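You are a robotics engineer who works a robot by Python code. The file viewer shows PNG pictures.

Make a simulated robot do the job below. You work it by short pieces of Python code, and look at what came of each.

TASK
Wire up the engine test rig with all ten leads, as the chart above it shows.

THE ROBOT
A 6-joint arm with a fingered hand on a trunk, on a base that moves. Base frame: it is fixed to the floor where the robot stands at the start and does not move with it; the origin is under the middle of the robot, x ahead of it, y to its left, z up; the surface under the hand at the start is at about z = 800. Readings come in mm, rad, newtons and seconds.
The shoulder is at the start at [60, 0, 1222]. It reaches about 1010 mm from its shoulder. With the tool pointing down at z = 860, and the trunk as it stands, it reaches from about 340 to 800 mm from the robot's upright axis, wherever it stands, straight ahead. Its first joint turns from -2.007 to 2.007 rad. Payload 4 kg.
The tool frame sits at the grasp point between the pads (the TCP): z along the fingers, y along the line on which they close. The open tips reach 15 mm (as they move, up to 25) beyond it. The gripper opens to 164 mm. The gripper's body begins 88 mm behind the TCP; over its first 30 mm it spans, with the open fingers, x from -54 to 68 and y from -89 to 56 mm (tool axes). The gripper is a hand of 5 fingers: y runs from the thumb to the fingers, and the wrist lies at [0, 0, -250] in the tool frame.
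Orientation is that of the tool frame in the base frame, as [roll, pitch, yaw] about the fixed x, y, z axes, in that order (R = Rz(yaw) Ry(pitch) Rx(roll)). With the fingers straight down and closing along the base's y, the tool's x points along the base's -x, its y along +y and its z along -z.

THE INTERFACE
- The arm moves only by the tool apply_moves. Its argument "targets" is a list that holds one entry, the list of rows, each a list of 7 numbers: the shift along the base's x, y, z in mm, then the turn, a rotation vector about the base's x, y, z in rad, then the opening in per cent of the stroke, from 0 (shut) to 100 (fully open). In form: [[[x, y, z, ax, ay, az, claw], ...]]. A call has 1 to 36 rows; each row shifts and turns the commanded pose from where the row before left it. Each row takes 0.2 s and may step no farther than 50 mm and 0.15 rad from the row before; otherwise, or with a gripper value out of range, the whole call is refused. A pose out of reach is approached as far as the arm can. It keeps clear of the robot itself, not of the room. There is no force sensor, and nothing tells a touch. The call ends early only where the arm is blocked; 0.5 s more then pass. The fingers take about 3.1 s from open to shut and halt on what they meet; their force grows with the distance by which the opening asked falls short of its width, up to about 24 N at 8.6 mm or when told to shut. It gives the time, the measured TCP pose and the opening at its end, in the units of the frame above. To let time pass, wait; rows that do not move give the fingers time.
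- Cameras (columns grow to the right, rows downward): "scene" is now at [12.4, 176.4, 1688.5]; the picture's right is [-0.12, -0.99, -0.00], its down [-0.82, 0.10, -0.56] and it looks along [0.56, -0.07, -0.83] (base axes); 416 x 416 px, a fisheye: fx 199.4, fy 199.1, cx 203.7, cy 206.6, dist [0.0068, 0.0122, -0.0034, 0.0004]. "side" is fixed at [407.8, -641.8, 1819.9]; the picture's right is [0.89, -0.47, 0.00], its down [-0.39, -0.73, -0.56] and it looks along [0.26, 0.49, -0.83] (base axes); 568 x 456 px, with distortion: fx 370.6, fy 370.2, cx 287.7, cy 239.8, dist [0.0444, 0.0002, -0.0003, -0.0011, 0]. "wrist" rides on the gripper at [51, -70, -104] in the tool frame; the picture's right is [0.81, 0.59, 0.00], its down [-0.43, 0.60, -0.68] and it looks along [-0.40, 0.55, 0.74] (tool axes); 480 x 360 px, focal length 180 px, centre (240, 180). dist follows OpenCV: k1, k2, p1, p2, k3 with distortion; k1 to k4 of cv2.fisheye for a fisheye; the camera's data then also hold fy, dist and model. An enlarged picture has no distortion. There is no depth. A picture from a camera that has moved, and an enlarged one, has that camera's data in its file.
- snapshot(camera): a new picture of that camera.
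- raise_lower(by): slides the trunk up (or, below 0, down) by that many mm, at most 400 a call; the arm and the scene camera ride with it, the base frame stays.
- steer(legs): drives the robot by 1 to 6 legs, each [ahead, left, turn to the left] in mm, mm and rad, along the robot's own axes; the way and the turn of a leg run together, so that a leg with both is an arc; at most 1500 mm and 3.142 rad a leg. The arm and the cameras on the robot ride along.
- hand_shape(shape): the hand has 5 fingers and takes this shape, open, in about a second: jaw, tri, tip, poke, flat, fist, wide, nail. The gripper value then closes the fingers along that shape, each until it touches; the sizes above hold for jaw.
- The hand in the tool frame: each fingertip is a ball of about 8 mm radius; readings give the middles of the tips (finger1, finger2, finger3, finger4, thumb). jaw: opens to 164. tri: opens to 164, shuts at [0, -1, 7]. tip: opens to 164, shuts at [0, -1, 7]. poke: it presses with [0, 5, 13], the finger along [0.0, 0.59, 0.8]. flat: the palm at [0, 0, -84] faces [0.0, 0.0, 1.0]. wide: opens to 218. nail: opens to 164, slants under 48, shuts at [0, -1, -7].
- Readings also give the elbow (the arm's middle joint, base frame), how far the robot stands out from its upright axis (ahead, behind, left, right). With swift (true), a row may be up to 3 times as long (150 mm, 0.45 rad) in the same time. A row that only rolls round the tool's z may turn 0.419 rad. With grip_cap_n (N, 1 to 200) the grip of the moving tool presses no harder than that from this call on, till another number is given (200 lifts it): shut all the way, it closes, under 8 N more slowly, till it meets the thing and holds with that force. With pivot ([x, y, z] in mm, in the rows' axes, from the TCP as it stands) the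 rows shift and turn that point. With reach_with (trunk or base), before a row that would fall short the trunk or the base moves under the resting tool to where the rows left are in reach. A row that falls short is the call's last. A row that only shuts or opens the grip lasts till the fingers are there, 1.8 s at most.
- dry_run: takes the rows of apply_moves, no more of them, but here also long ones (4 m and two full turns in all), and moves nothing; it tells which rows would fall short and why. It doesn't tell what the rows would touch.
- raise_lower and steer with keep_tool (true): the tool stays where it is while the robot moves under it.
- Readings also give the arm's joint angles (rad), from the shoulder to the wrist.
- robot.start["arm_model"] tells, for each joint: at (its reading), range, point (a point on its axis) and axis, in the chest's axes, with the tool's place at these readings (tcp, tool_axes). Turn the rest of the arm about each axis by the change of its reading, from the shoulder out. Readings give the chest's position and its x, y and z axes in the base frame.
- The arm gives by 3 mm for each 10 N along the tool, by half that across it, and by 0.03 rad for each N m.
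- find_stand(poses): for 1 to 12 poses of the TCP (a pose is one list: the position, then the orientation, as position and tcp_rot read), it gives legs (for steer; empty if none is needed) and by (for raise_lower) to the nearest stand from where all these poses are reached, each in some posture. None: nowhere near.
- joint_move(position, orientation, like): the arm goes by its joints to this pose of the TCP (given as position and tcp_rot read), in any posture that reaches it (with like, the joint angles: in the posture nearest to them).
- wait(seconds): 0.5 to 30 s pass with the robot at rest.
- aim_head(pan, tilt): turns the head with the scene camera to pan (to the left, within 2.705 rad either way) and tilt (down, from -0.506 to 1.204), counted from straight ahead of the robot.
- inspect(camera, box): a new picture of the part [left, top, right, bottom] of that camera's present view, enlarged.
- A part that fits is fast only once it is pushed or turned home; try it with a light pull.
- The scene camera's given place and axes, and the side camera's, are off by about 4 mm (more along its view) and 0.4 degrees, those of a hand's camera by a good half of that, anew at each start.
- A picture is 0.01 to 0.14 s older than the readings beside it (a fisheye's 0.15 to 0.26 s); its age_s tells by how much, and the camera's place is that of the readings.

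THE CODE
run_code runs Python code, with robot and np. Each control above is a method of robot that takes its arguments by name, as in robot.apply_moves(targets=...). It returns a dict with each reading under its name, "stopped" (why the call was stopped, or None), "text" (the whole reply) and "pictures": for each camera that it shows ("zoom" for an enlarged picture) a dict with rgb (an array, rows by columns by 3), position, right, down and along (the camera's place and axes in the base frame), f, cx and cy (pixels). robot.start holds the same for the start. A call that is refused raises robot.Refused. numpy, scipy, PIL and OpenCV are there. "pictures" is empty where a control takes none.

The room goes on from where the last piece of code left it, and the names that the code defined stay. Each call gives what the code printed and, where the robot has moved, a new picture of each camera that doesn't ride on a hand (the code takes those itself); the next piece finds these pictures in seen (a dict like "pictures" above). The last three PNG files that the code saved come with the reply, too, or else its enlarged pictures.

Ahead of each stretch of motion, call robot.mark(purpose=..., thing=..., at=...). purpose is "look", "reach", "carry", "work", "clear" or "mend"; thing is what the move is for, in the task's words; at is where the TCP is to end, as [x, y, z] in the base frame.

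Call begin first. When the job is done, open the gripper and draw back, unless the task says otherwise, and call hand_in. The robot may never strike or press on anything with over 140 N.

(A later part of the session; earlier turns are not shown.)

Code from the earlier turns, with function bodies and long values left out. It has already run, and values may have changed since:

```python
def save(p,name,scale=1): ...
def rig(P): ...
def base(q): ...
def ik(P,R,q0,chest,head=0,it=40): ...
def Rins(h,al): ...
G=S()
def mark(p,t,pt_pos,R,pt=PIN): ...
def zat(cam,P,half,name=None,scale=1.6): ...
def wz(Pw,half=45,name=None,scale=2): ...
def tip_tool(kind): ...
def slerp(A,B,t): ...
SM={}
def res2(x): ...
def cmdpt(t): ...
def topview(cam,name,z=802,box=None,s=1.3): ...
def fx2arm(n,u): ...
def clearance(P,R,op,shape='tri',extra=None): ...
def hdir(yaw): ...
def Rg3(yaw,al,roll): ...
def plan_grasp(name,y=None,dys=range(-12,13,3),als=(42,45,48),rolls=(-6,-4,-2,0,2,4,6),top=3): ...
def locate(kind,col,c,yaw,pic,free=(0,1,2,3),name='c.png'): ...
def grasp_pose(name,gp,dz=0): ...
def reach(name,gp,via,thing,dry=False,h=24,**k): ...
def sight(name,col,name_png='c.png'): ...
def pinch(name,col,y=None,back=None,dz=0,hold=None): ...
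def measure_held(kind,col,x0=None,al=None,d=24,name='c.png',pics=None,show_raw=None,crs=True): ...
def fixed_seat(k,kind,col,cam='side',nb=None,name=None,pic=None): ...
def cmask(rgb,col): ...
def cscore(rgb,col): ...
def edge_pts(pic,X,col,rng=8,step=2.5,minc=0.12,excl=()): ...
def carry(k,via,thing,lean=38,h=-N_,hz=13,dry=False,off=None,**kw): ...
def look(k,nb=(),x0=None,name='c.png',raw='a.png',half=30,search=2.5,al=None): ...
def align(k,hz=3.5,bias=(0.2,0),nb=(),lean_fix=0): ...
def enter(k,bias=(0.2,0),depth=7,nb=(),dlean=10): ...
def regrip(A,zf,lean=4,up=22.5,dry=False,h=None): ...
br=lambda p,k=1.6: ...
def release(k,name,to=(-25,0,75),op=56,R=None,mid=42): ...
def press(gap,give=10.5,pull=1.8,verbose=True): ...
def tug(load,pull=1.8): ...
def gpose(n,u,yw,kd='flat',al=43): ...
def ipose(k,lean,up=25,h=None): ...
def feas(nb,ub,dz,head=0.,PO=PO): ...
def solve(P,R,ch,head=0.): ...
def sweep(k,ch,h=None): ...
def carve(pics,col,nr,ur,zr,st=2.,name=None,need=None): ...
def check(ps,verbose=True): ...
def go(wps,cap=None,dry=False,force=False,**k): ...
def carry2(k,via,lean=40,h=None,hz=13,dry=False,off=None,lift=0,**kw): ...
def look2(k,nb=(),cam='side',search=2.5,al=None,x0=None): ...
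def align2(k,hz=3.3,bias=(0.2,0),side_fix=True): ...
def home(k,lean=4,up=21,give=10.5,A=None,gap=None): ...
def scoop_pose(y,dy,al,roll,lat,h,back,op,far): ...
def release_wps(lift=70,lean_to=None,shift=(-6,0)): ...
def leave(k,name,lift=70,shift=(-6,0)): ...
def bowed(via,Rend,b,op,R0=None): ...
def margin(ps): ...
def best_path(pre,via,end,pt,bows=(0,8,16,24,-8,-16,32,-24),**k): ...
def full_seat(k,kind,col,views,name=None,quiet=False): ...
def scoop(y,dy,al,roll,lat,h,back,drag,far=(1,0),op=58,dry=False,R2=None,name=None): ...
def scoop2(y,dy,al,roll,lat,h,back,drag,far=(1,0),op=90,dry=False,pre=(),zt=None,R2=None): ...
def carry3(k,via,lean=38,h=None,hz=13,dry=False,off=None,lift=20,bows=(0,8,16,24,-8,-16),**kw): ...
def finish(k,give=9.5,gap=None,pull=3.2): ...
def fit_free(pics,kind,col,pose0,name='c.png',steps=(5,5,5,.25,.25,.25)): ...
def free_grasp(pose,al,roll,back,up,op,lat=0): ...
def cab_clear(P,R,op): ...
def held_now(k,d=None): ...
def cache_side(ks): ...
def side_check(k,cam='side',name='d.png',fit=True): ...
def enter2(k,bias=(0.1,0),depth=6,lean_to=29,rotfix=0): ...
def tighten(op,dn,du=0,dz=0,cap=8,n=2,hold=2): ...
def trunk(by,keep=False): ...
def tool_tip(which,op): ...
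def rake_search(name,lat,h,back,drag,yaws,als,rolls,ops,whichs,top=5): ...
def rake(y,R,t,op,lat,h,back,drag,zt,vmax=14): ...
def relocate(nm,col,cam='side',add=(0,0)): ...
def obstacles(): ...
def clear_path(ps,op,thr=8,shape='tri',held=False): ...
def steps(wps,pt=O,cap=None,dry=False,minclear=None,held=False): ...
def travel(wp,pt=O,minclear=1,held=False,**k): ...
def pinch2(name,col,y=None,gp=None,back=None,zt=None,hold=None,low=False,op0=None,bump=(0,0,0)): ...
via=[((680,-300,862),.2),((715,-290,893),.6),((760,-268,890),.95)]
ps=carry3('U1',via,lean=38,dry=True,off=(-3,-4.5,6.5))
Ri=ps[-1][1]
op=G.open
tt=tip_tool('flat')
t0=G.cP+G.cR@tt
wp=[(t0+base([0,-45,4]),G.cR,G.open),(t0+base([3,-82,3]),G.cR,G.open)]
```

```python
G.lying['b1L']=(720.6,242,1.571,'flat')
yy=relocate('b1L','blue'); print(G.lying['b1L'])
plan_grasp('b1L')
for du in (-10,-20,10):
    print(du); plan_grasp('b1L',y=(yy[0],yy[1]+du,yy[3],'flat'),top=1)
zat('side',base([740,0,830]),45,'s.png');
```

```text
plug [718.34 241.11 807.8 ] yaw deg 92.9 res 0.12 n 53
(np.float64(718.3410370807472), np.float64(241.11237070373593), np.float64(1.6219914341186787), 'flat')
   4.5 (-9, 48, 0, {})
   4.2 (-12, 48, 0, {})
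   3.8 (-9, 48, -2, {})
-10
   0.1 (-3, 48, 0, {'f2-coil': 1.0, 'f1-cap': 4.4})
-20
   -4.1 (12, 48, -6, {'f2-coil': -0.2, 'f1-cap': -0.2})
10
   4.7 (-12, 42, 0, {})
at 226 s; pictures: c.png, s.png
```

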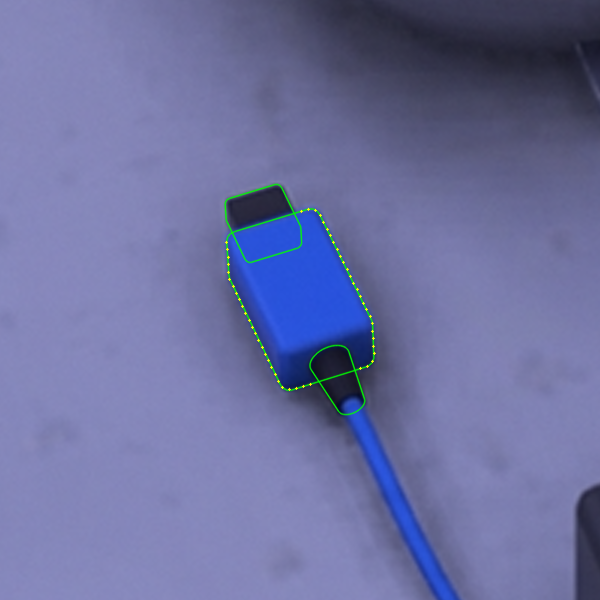

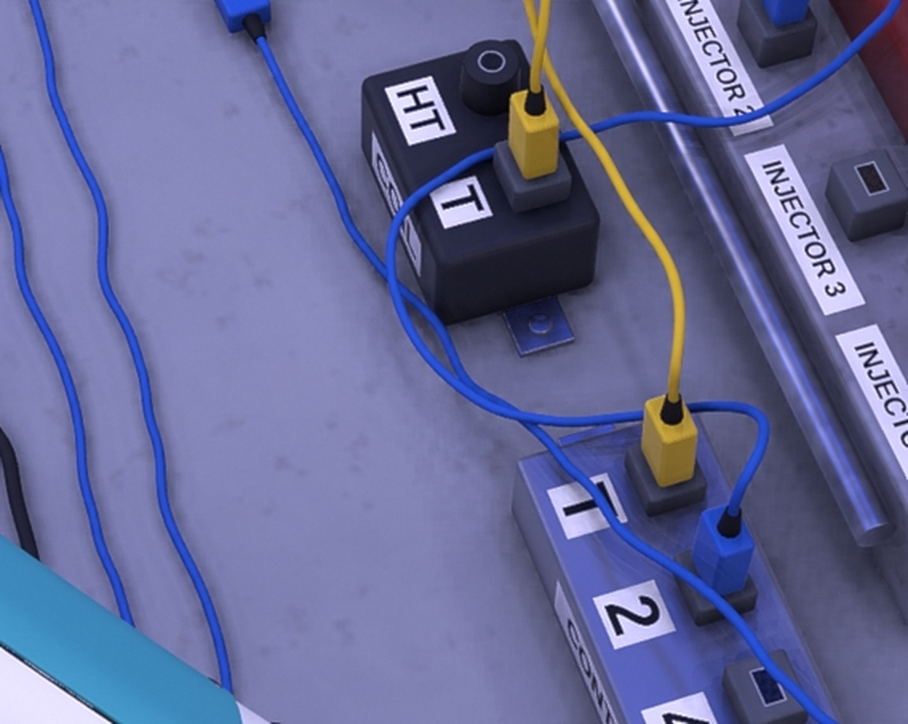

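```python
G.thing='blue lead for UNIT 4 - INJECTOR 4'
for lean in (38,42):
    ps=carry3('U4',[((772,-255,890),.6),((785,-195,885),.95)],lean=lean,dry=True,off=(-3,-4.5,6.5),lift=0,bows=(0,))
    print(G.qs[:,4])
    P,R=ps[-1]; print({k:round(v,1) for k,v in clearance(P-[0,0,17],R,G.open).items() if v<10})
```

```text
bow 0 margin 0.39 min|J6| 0.17 step 0.13
  rows 7 q end [ 0.45  0.25  2.18  1.18  0.17 -1.42] min|J6| 0.17 max step 0.13
[0.42 0.38 0.33 0.28 0.23 0.19 0.17]
{(np.str_('th'), 'unit'): np.float64(8.6)}
  bow 0 margin 0.34 min|J6| 0.19 step 0.21
  rows 7 q end [ 0.47  0.25  2.23  1.82  0.19 -2.06] min|J6| 0.19 max step 0.21
[0.42 0.37 0.32 0.27 0.22 0.19 0.19]
{(np.str_('f1'), 'unit'): np.float64(9.9), (np.str_('th'), 'unit'): np.float64(6.0)}
at 226 s; pictures: none, as the robot has not moved
```

```python
def scan(k,leans=(42,38,33,29,20,10,4),dzs=(0,-40,-80,50),h=None):
    for dz in dzs:
        q=G.q.copy(); o=[]
        for l in leans:
            P,R=ipose(k,l,h=h)
            for it in range(2): q,e=ik(P,R,q,G.chest+[0,0,dz],G.head)
            o.append('%d:(%.2f %.2f %.2f)%s'%(l,q[4],q[5],q[6],'' if e<1 else '!'))
        print(k,dz,' '.join(o))
scan('U4')
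```

```text
U4 0 42:(1.83 0.22 -2.07) 38:(1.29 0.19 -1.53) 33:(0.70 0.24 -0.94) 29:(0.44 0.32 -0.67) 20:(0.18 0.53 -0.40) 10:(0.06 0.77 -0.28) 4:(0.02 0.91 -0.24)
U4 -40 42:(1.36 0.21 -1.60) 38:(0.89 0.24 -1.12) 33:(0.52 0.32 -0.74) 29:(0.35 0.41 -0.57) 20:(0.15 0.61 -0.37) 10:(0.06 0.85 -0.27) 4:(0.02 0.99 -0.24)
U4 -80 42:(0.97 0.25 -1.19) 38:(0.65 0.31 -0.86) 33:(0.40 0.41 -0.62) 29:(0.29 0.50 -0.50) 20:(0.14 0.70 -0.35) 10:(0.05 0.94 -0.27) 4:(0.02 1.08 -0.24)
U4 50 42:(2.26 0.27 -2.52) 38:(1.90 0.20 -2.15) 33:(1.14 0.17 -1.38) 29:(0.65 0.22 -0.89) 20:(0.22 0.42 -0.45) 10:(0.07 0.67 -0.29) 4:(0.02 0.81 -0.24)
at 226 s; pictures: none, as the robot has not moved
```

```python
carry3('U4',[((772,-255,890),.6),((785,-195,885),.95)],lean=38,off=(-3,-4.5,6.5),lift=0,bows=(0,))
look2('U4',nb=('U1',))
```

```text
bow 0 margin 0.39 min|J6| 0.17 step 0.13
  rows 7 q end [ 0.45  0.25  2.18  1.18  0.17 -1.42] min|J6| 0.17 max step 0.13
t 228.2 stopped None | tcp rig [ 778.9  -178.54  898.5 ] meas-cmd [ 0.82 -1.02  1.79] rot [-5.9  4.9 -2.9] w 35.9 q [ 0.45  0.25  2.17  1.1   0.17 -1.34]
   tips [[110.8, -36.2, -9.9], [15.4, 21.3, 5.4], [-14.1, 21.1, 5.5], [-112.2, -35.6, -10.3], [0.4, -26.0, 6.4]]
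  held: face [ 1.    0.34 24.59] alpha,lean,roll [49.88  0.75 -0.31] | pinch behind face 28.3 off axis [ 0.02 -1.2   0.  ] (np.float64(0.21), 249)
  rims: shift [-3.22 -3.01  5.98] res 0.11 [('U4', 38), ('U1', 0)]
  own rim [ 0. -0. -0.] tip - hole [-0.27 -1.93 13.52] tilt n,u deg [-12.16  -0.49] width axis [ 0.02  1.   -0.01]
  fixed rim [-0.28 -0.84  0.  ] hole correction [-1.04  0.41  0.64] n 17
  => tip - hole [ 0.77 -2.34 12.88]
at 228 s; pictures: scene, side, b.png, d.png, a.png
```

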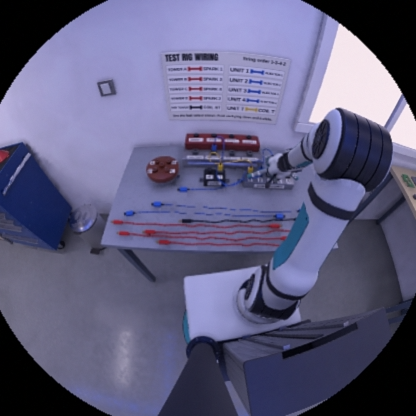

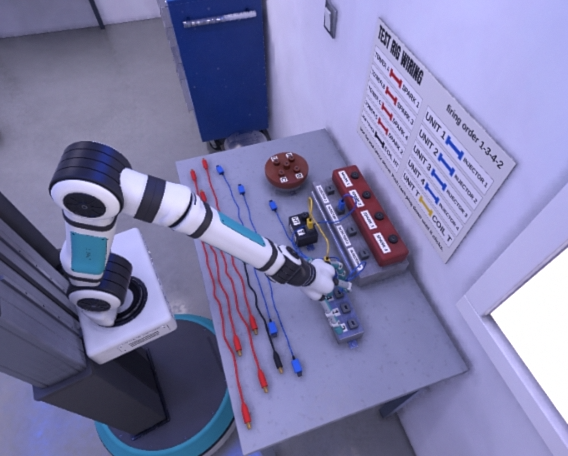

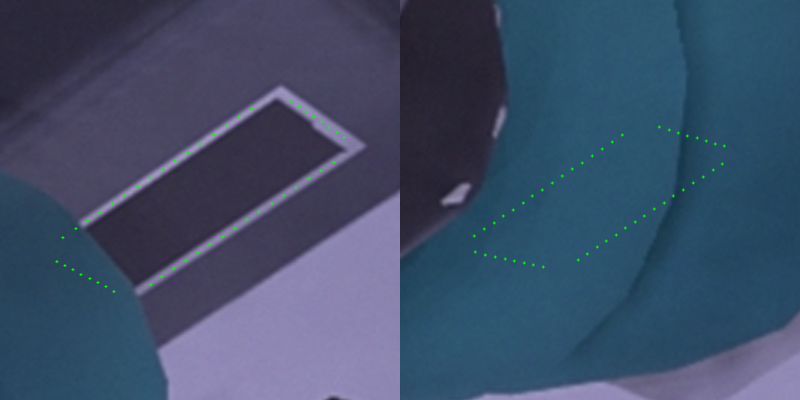

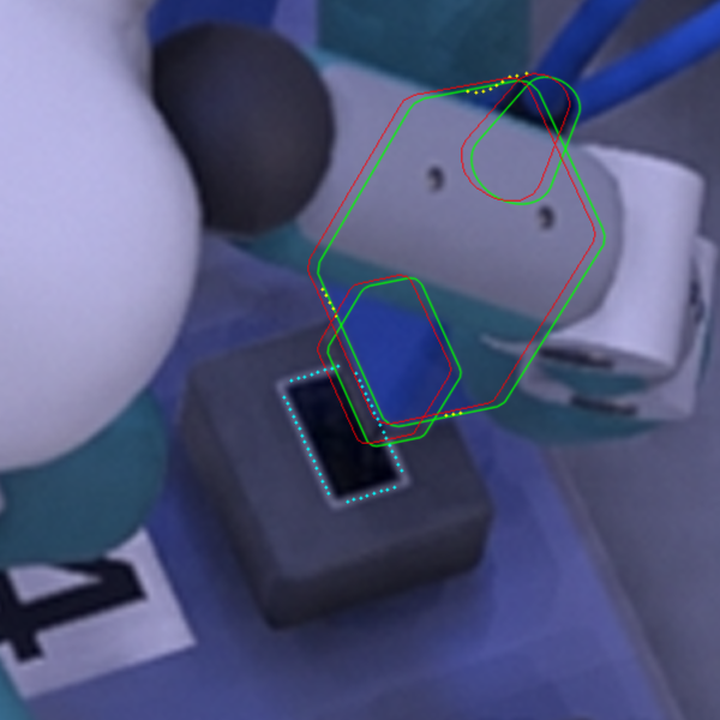

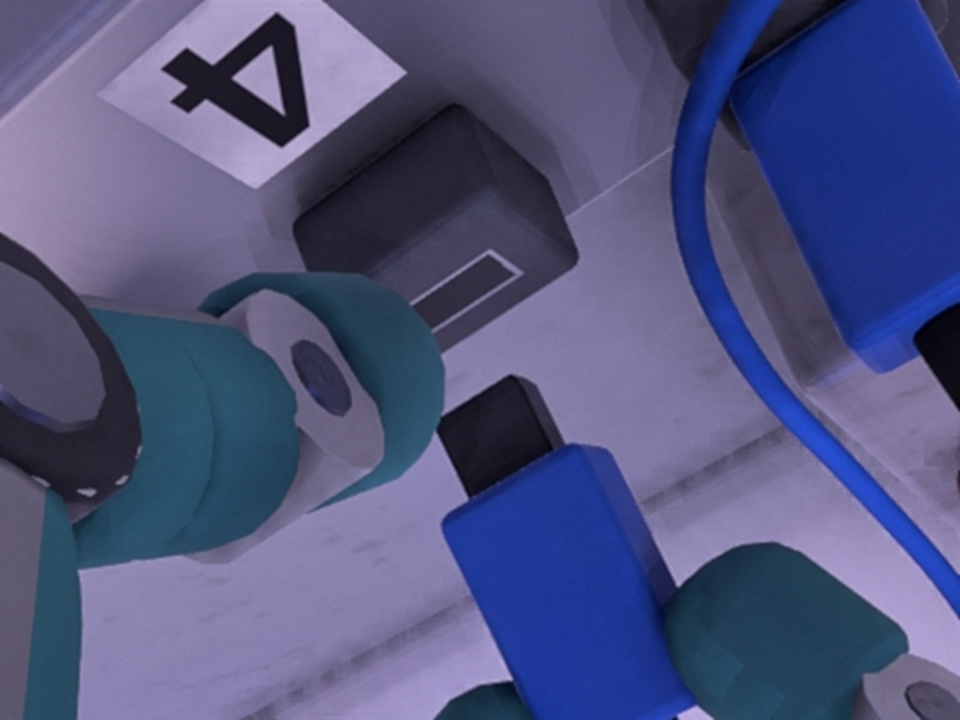

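```python
align2('U4',hz=3.3)
look2('U4')
```

```text
t 229.0 stopped None | tcp rig [ 778.22 -173.49  888.7 ] meas-cmd [0.71 1.69 1.57] rot [-5.9  4.9 -2.9] w 36.1 q [ 0.45  0.26  2.18  1.25  0.15 -1.48]
   tips [[110.8, -36.2, -9.9], [15.4, 21.3, 5.4], [-14.1, 21.1, 5.5], [-112.2, -35.6, -10.3], [0.4, -26.0, 6.4]]
  held: face [ 1.01  0.38 24.64] alpha,lean,roll [50.03  0.72 -0.49] | pinch behind face 28.3 off axis [ 0.   -1.34  0.  ] (np.float64(0.21), 245)
  rims: shift [-2.3  -4.68  6.61] res 0.12 [('U4', 19)]
  own rim [0. 0. 0.] tip - hole [-1.72  2.09  3.29] tilt n,u deg [-12.31  -0.51] width axis [ 0.01  1.   -0.01]
  fixed rim [-0.28 -0.84  0.  ] hole correction [-1.07  0.45  0.57] n 17
  => tip - hole [-0.66  1.64  2.72]
at 229 s; pictures: scene, side, b.png, d.png, a.png
```

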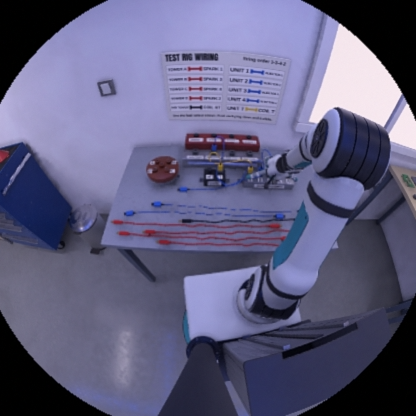

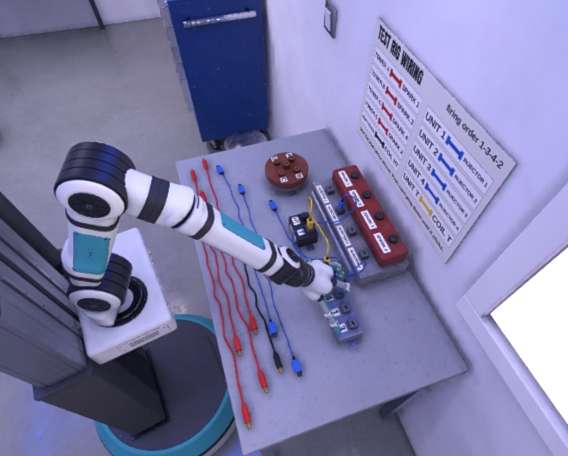

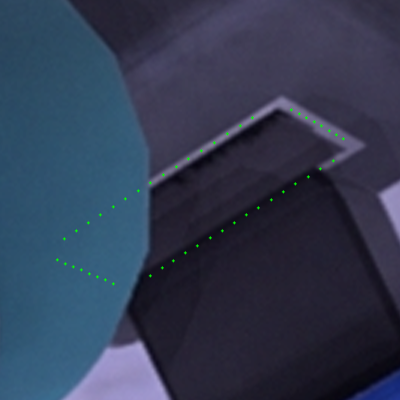

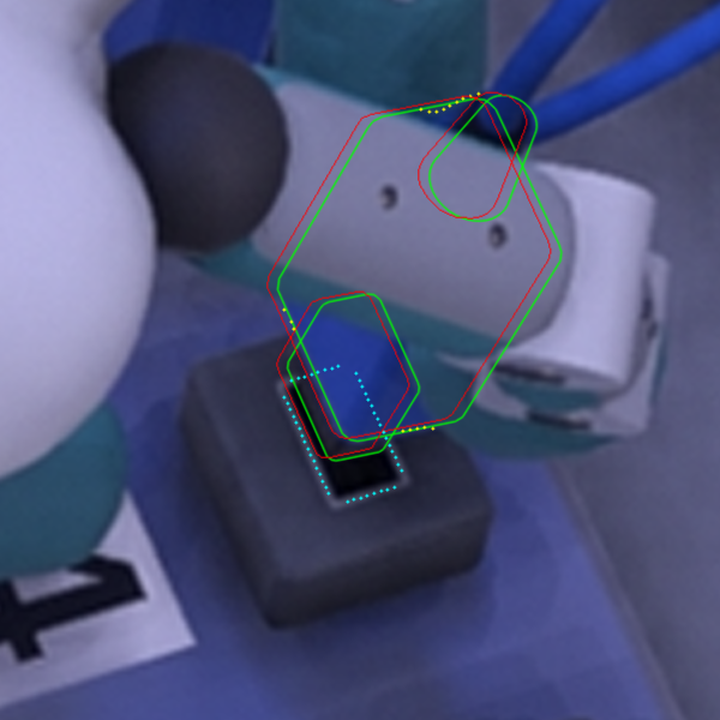

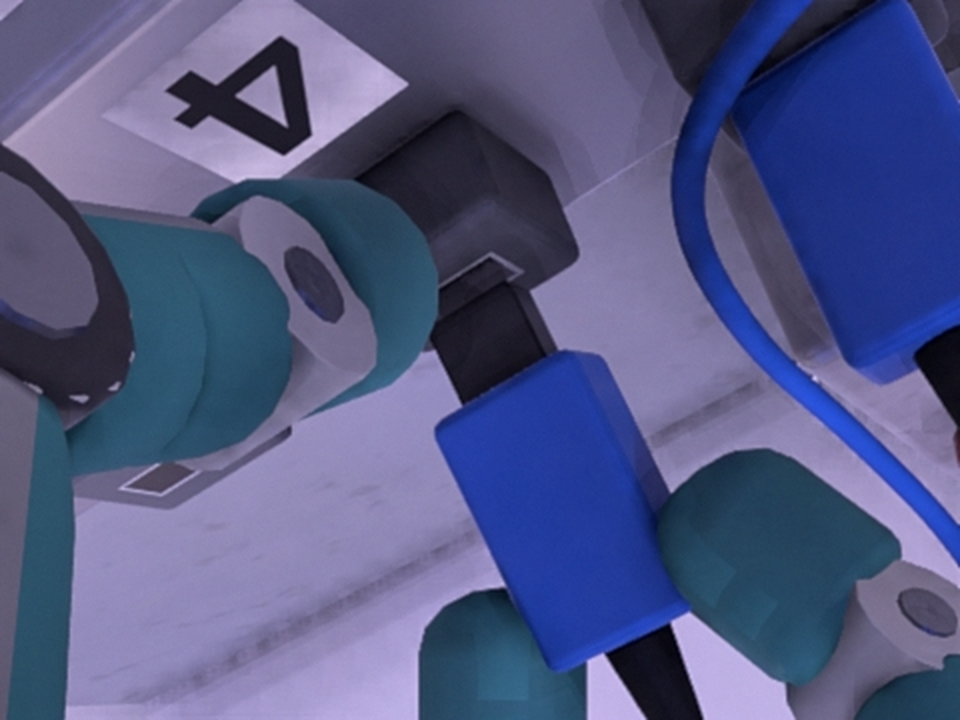

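```python
align2('U4',hz=2.4)
look2('U4')
```

```text
t 229.5 stopped None | tcp rig [ 778.78 -175.83  889.2 ] meas-cmd [0.42 0.99 2.39] rot [-5.9  4.9 -2.9] w 36.1 q [ 0.45  0.27  2.18  1.25  0.16 -1.48]
   tips [[110.8, -36.2, -9.9], [15.4, 21.3, 5.4], [-14.1, 21.1, 5.5], [-112.2, -35.6, -10.3], [0.4, -26.0, 6.4]]
  held: face [ 1.04  0.32 24.59] alpha,lean,roll [50.16  0.74 -0.39] | pinch behind face 28.3 off axis [-0.01 -1.32  0.  ] (np.float64(0.19), 246)
  rims: shift [-4.18 -4.12  7.02] res 0.16 [('U4', 28)]
  own rim [0. 0. 0.] tip - hole [ 0.91 -0.09  2.57] tilt n,u deg [-12.43  -0.49] width axis [ 0.01  1.   -0.01]
  fixed rim [-0.28 -0.84  0.  ] hole correction [ 0.47 -0.19 -0.25] n 19
  => tip - hole [0.44 0.11 2.82]
at 230 s; pictures: scene, side, b.png, d.png, a.png
```

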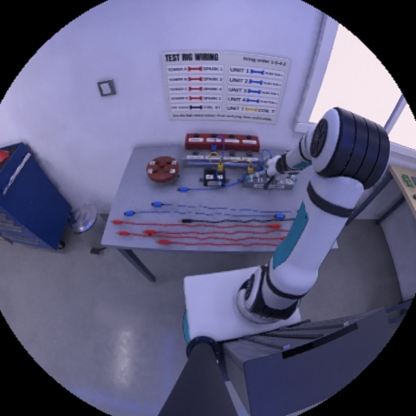

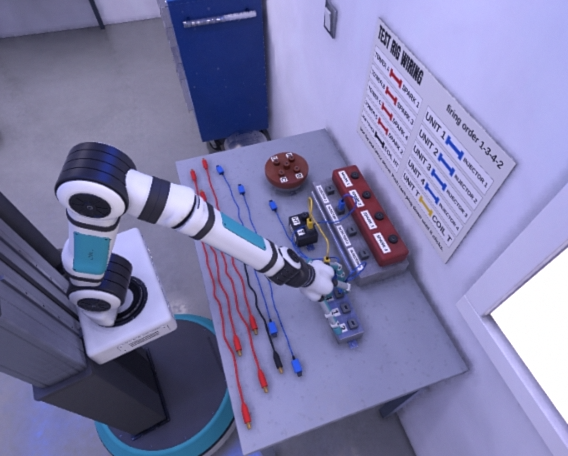

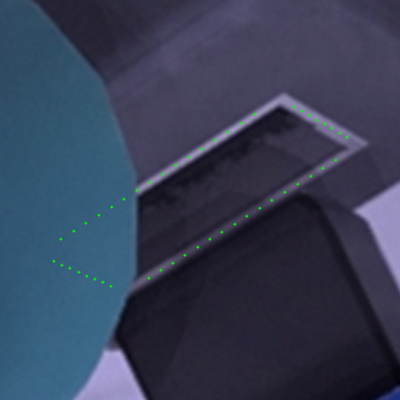

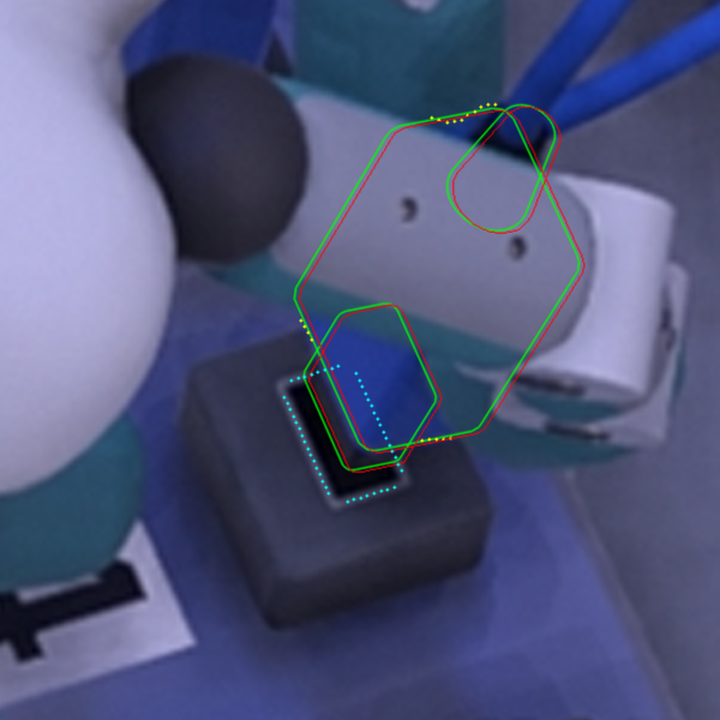

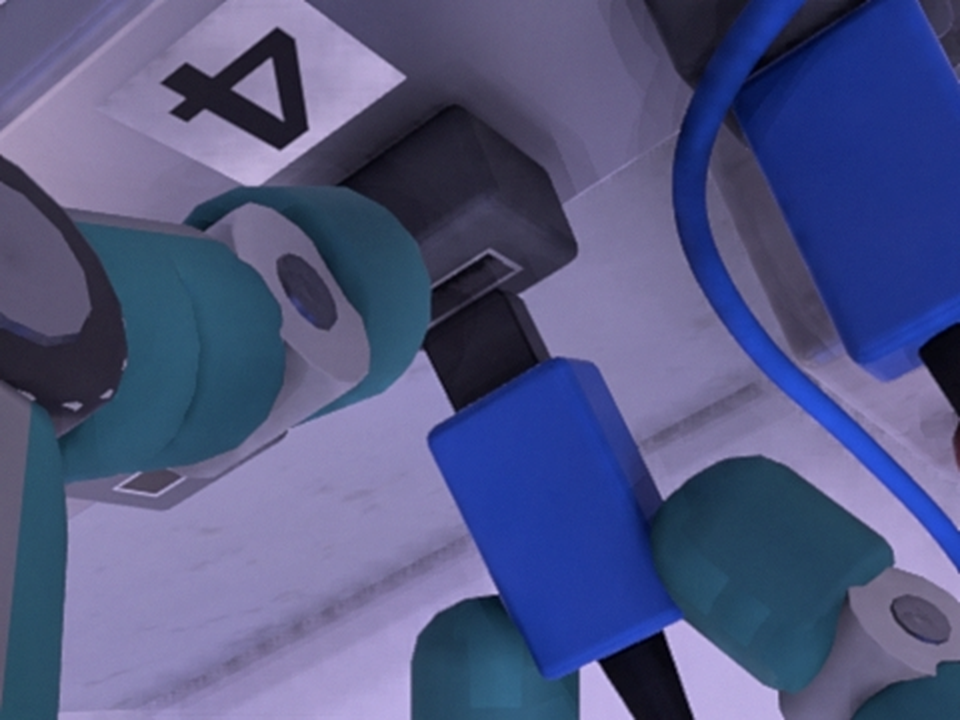

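```python
enter2('U4')
zat('side',base(SM['U4']+[0,0,15]),25,'s.png');
```

```text
t 231.0 stopped None | tcp rig [ 770.03 -174.86  881.9 ] meas-cmd [1.49 2.4  0.9 ] rot [-4.8  5.3  5.8] w 35.6 q [ 0.43  0.28  2.1   0.4   0.28 -0.64]
   tips [[110.8, -36.2, -9.9], [15.5, 21.3, 7.1], [-15.5, 21.0, 7.5], [-112.2, -35.6, -10.3], [0.4, -26.0, 6.4]]
  held: face [ 0.7   9.49 29.35] alpha,lean,roll [30.37  0.7  -1.36] | pinch behind face 24.9 off axis [-0.37 -1.1  -0.  ] (np.float64(0.25), 177)
  load -1.1 gap about 4.6 face - hole [ 0.07 -0.51] tilt [-1.69 -0.83]
at 231 s; pictures: scene, side, c.png, a.png, s.png
```

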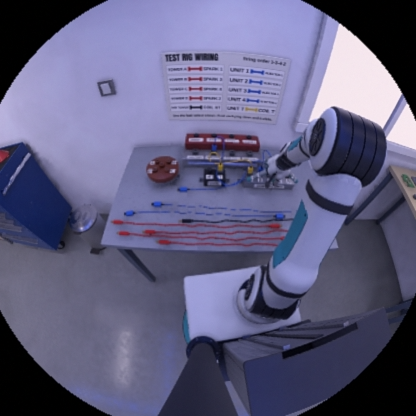

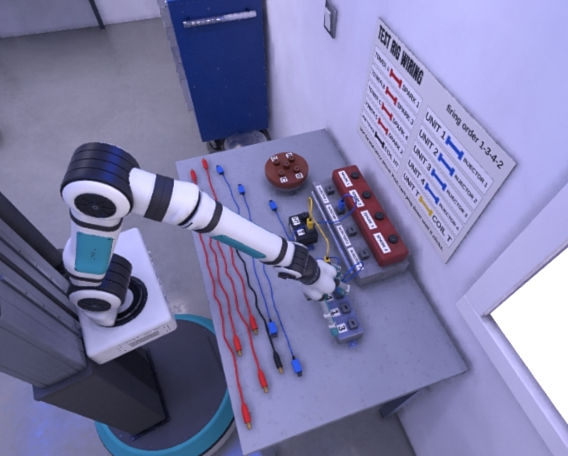

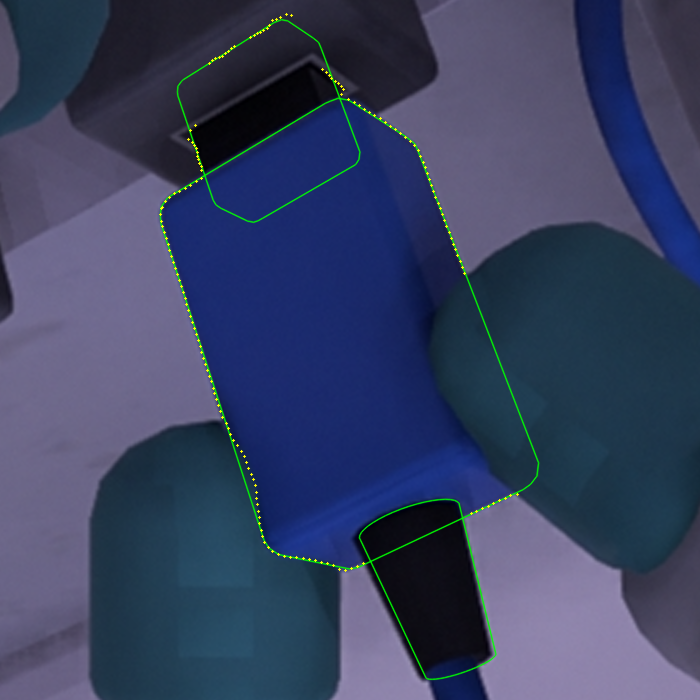

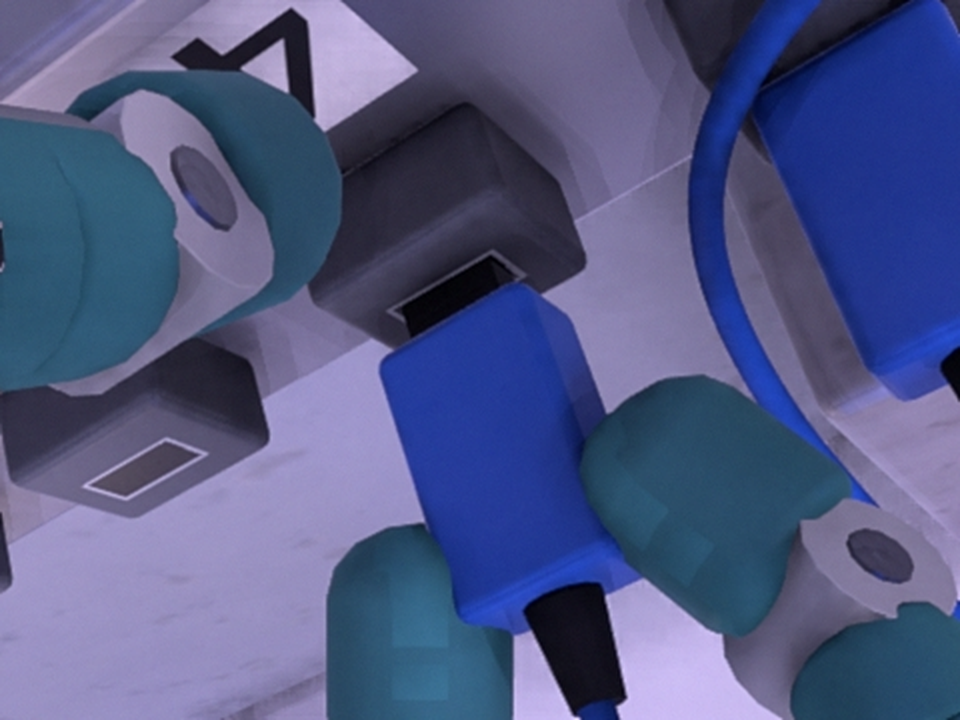

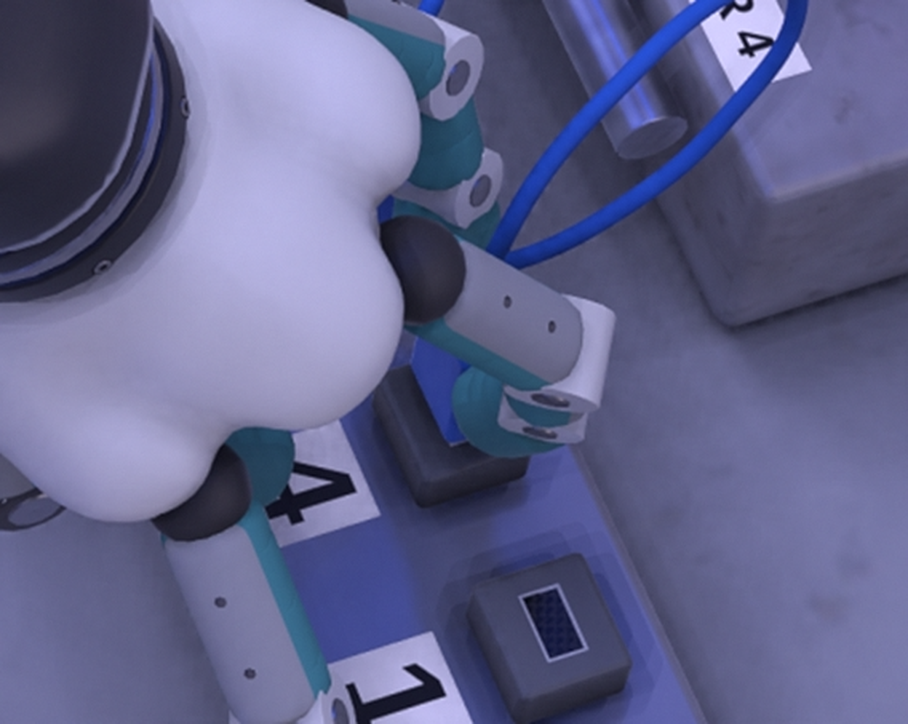

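```python
def upright(k,lean=4,pre=1.0,dry=False):
    mid=(G.tips[1]+G.tips[2])/2; pc=cmdpt(mid); p=G.cP+G.cR@pc; R1=Rins(G.h,lean); R0=G.cR
    load=(G.P-G.cP)[2]-G.mc0; dz=-max(0,pre-load)
    wp=[(p+[0,0,dz*.5],slerp(R0,R1,.35),G.open),(p+[0,0,dz],R1,G.open)]
    ps=go(wp,pt=pc,dry=True,wmax=.12,ease=False); clear_path(ps,G.open,thr=5)
    if dry: return
    mark('work',G.thing,p+[0,0,-6],R1,pc); go(wp,pt=pc,wmax=.12,ease=False)
upright('U4',dry=True)
```

```text
  rows 4 q end [ 0.4   0.46  1.73  0.02  0.89 -0.26] min|J6| 0.43 max step 0.19
at 231 s; pictures: none, as the robot has not moved
```

```python
upright('U4')
held_now('U4')
```

```text
rows 4 q end [ 0.4   0.46  1.73  0.02  0.89 -0.26] min|J6| 0.43 max step 0.19
t 232.3 stopped None | tcp rig [ 769.46 -177.08  890.6 ] meas-cmd [0.44 0.37 2.02] rot [-2.   2.2 -0.1] w 35.8 q [ 0.39  0.46  1.73  0.02  0.89 -0.25]
   tips [[110.8, -36.2, -9.9], [15.2, 19.3, 5.7], [-15.2, 19.6, 6.2], [-112.2, -35.6, -10.3], [0.4, -26.0, 6.4]]
  held: face [ 0.52 20.9  32.78] alpha,lean,roll [ 5.9   2.69 -0.3 ] | pinch behind face 26.5 off axis [ 0.75 -4.2  -0.  ] (np.float64(0.31), 137)
  load 0.0 gap about 3.2 face - hole [ 1.2  -0.23] tilt [-2.02  2.58]
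at 232 s; pictures: scene, side, c.png, a.png
```

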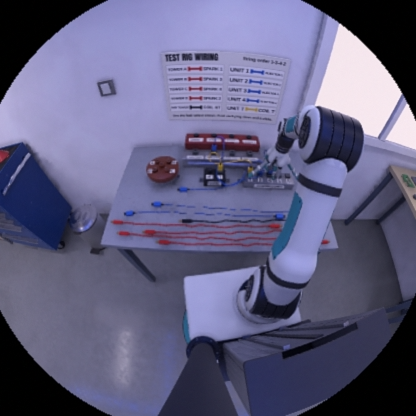

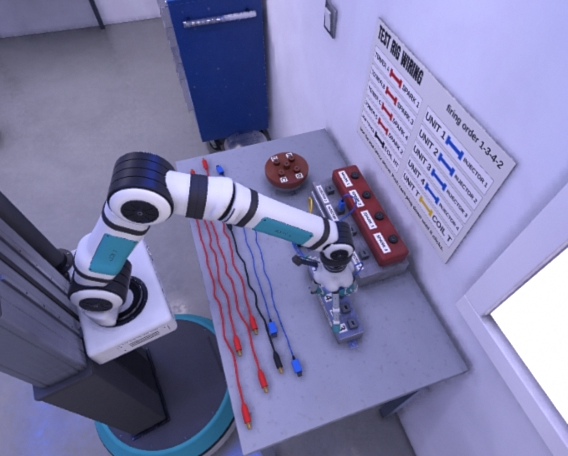

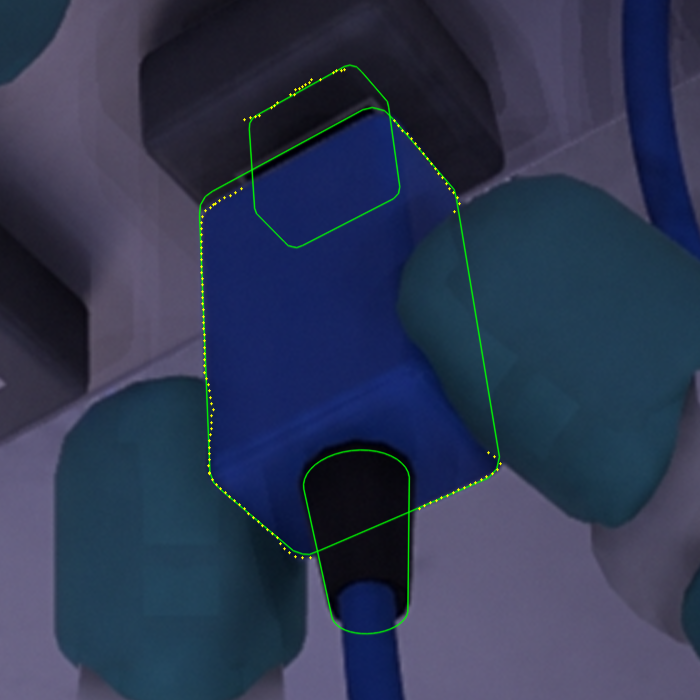

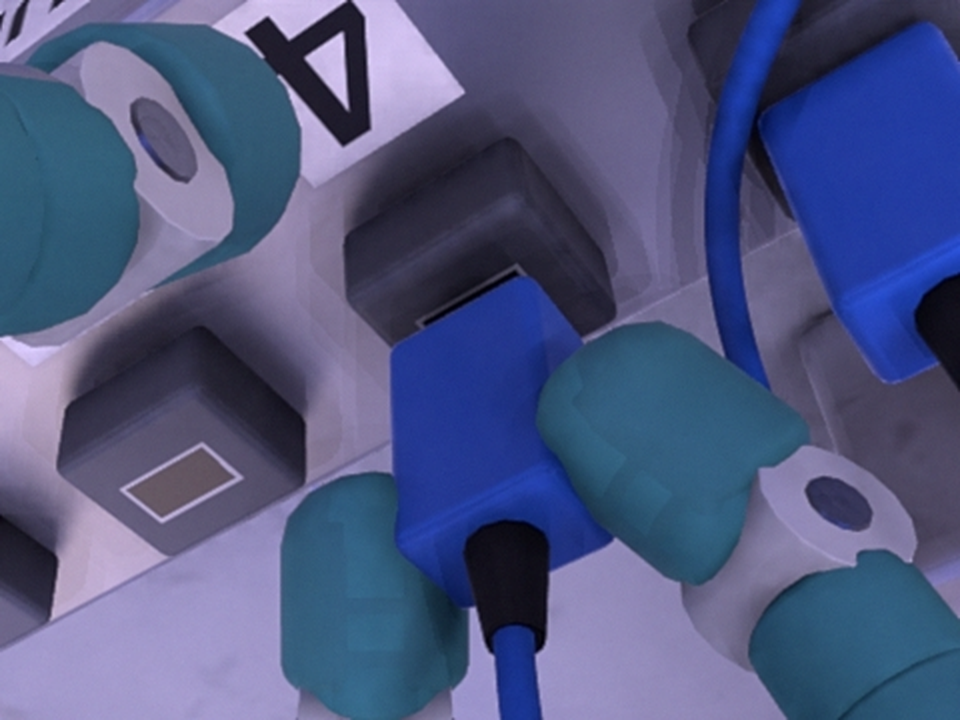

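```python
tighten(0,11.5,0,-1.5,cap=10,n=4,hold=3)
save(br(wz(base(G.hole+[0,0,10]),45),1.5),'a.png',2)
zat('side',base(SM['U4']+[0,0,15]),25,'s.png');
```

```text
t 234.1 stopped None | tcp rig [ 780.74 -175.42  886.6 ] meas-cmd [ 0.22  2.03 -0.48] rot [-2.   4.2 -0.1] w 20.4 q [ 0.39  0.49  1.69  0.02  0.9  -0.24]
   tips [[107.8, -34.2, -7.0], [15.3, 17.2, 4.8], [-17.1, 18.6, 5.1], [-108.5, -34.8, -7.9], [0.6, -0.3, 1.5]]
at 234 s; pictures: scene, side, a.png, s.png
```

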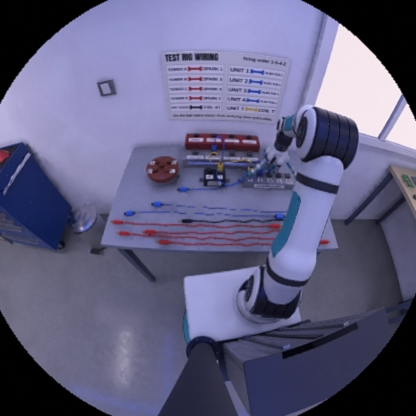

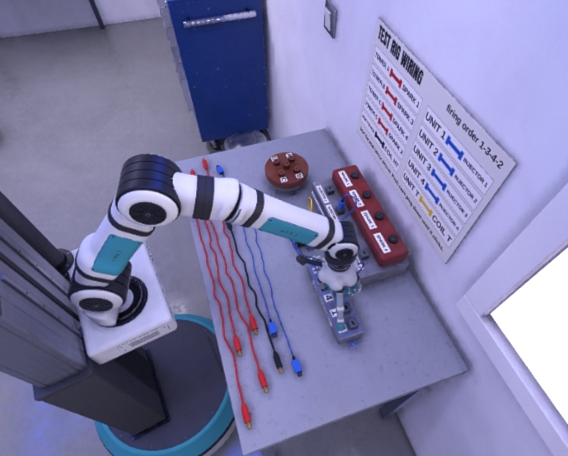

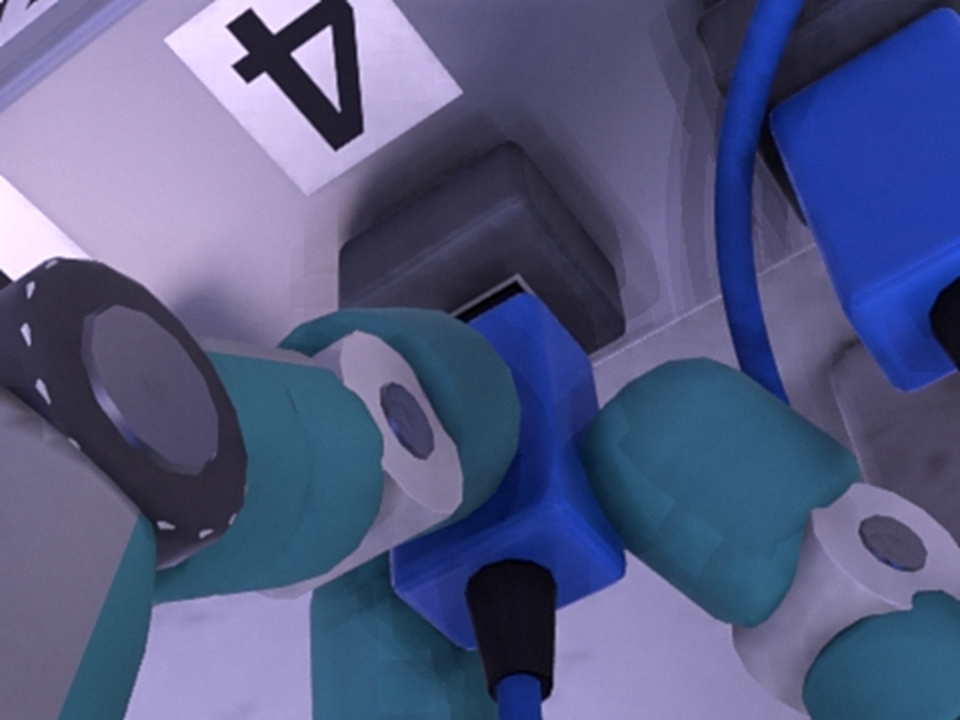

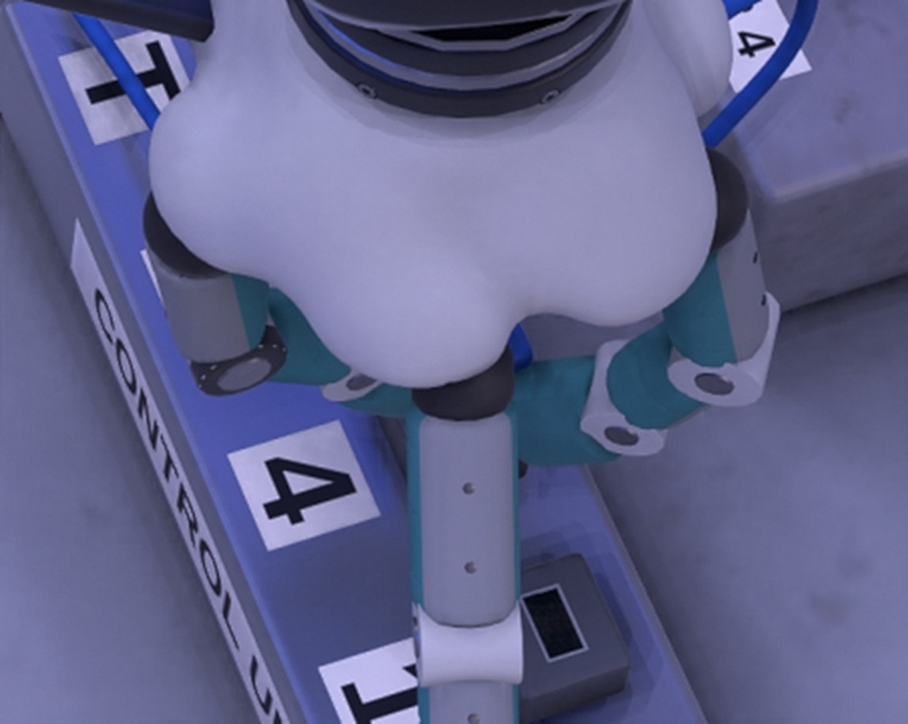

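```python
def pushB(k,gap,give=8.5,cap=16,pull=3,dn=1.0):
    c=base(G.hole+[0,0,6]); A1=wz(c,34); z0=G.P[2]; m0=(G.P-G.cP)[2]
    tighten(0,dn,0,-(gap+give),cap=cap,n=3,hold=0)
    load=(G.P-G.cP)[2]-G.mc0*0-min(m0,1); print('  went down %.1f load %.1f'%(z0-G.P[2],load)); A2=wz(c+[0,0,-load],34)
    G.load=load; G.A1,G.A2=A1,A2; save(np.hstack([br(A1),br(A2)]),'a.png',1.5)
pushB('U4',5.5)
```

```text
t 235.2 stopped None | tcp rig [ 780.59 -175.75  878.3 ] meas-cmd [-0.93  1.7   5.22] rot [-3.  -2.8 -1.1] w 18.2 q [ 0.39  0.5   1.69  0.02  0.88 -0.25]
   tips [[90.0, -28.6, 4.8], [14.8, 13.3, 2.8], [-16.3, 13.9, 3.1], [-99.3, -32.2, 1.7], [0.5, 4.2, -0.8]]
  went down 8.3 load 5.7
at 235 s; pictures: scene, side, a.png
```

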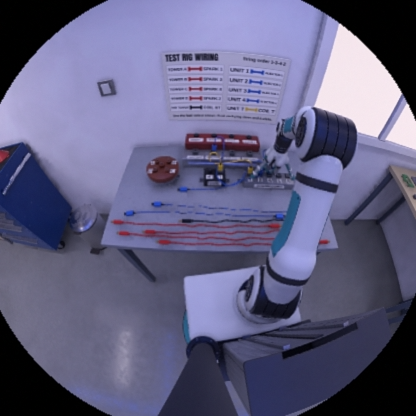

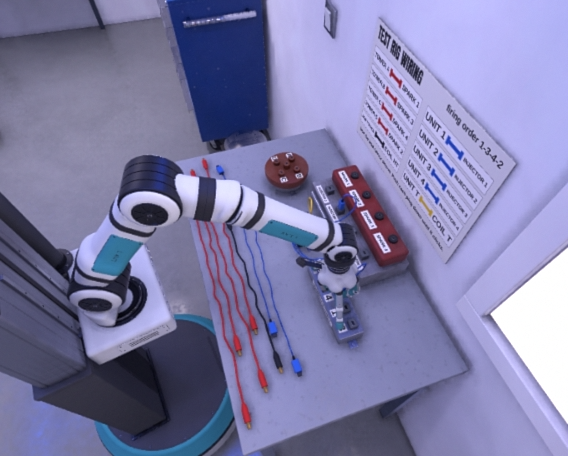

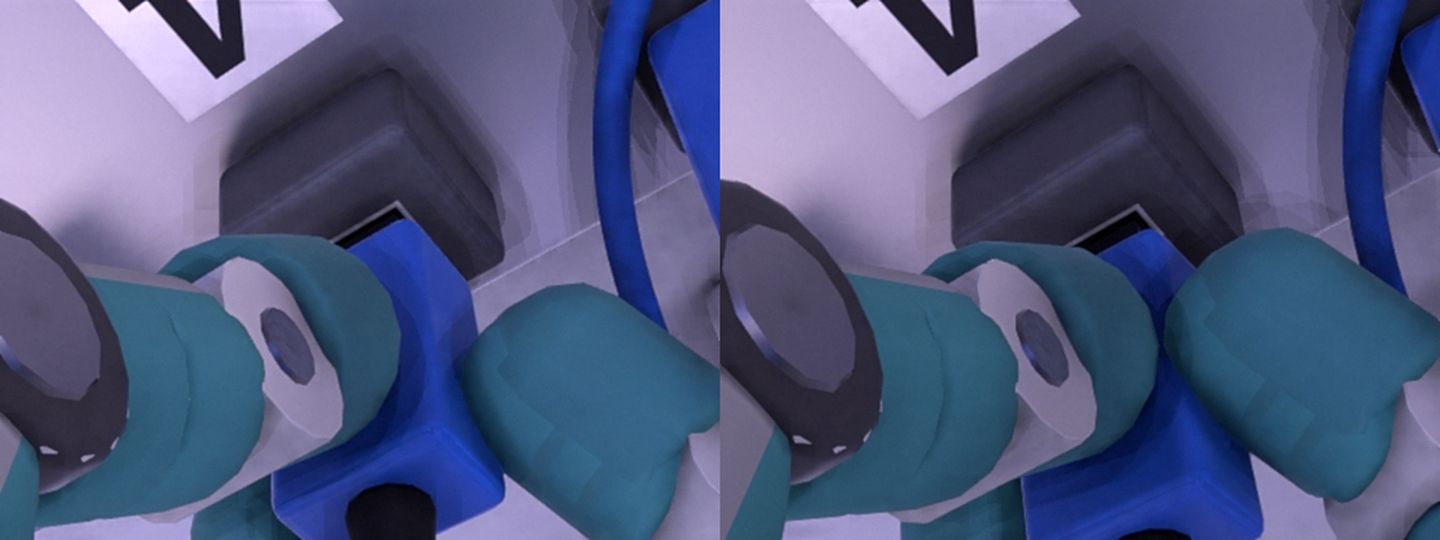

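```python
save(br(wz(base(G.hole+[0,0,15]),55),1.5),'a.png',2)
zat('scene',base(SM['U4']+[0,0,15]),25,'s.png'); zat('side',base(SM['U4']+[0,0,15]),40,'s2.png')
print(G.hole, rig(G.cP), [rig(G.P+G.R@x) for x in G.tips])
```

```text
[ 790.89 -176.76  854.07] [ 781.52 -177.45  873.08] [array([752.52, -85.74, 871.17]), array([ 794.08, -160.97,  876.43]), array([ 794.66, -192.07,  876.27]), array([ 748.49, -275.02,  874.57]), array([ 784.72, -175.25,  879.4 ])]
at 235 s; pictures: a.png, s.png, s2.png
```

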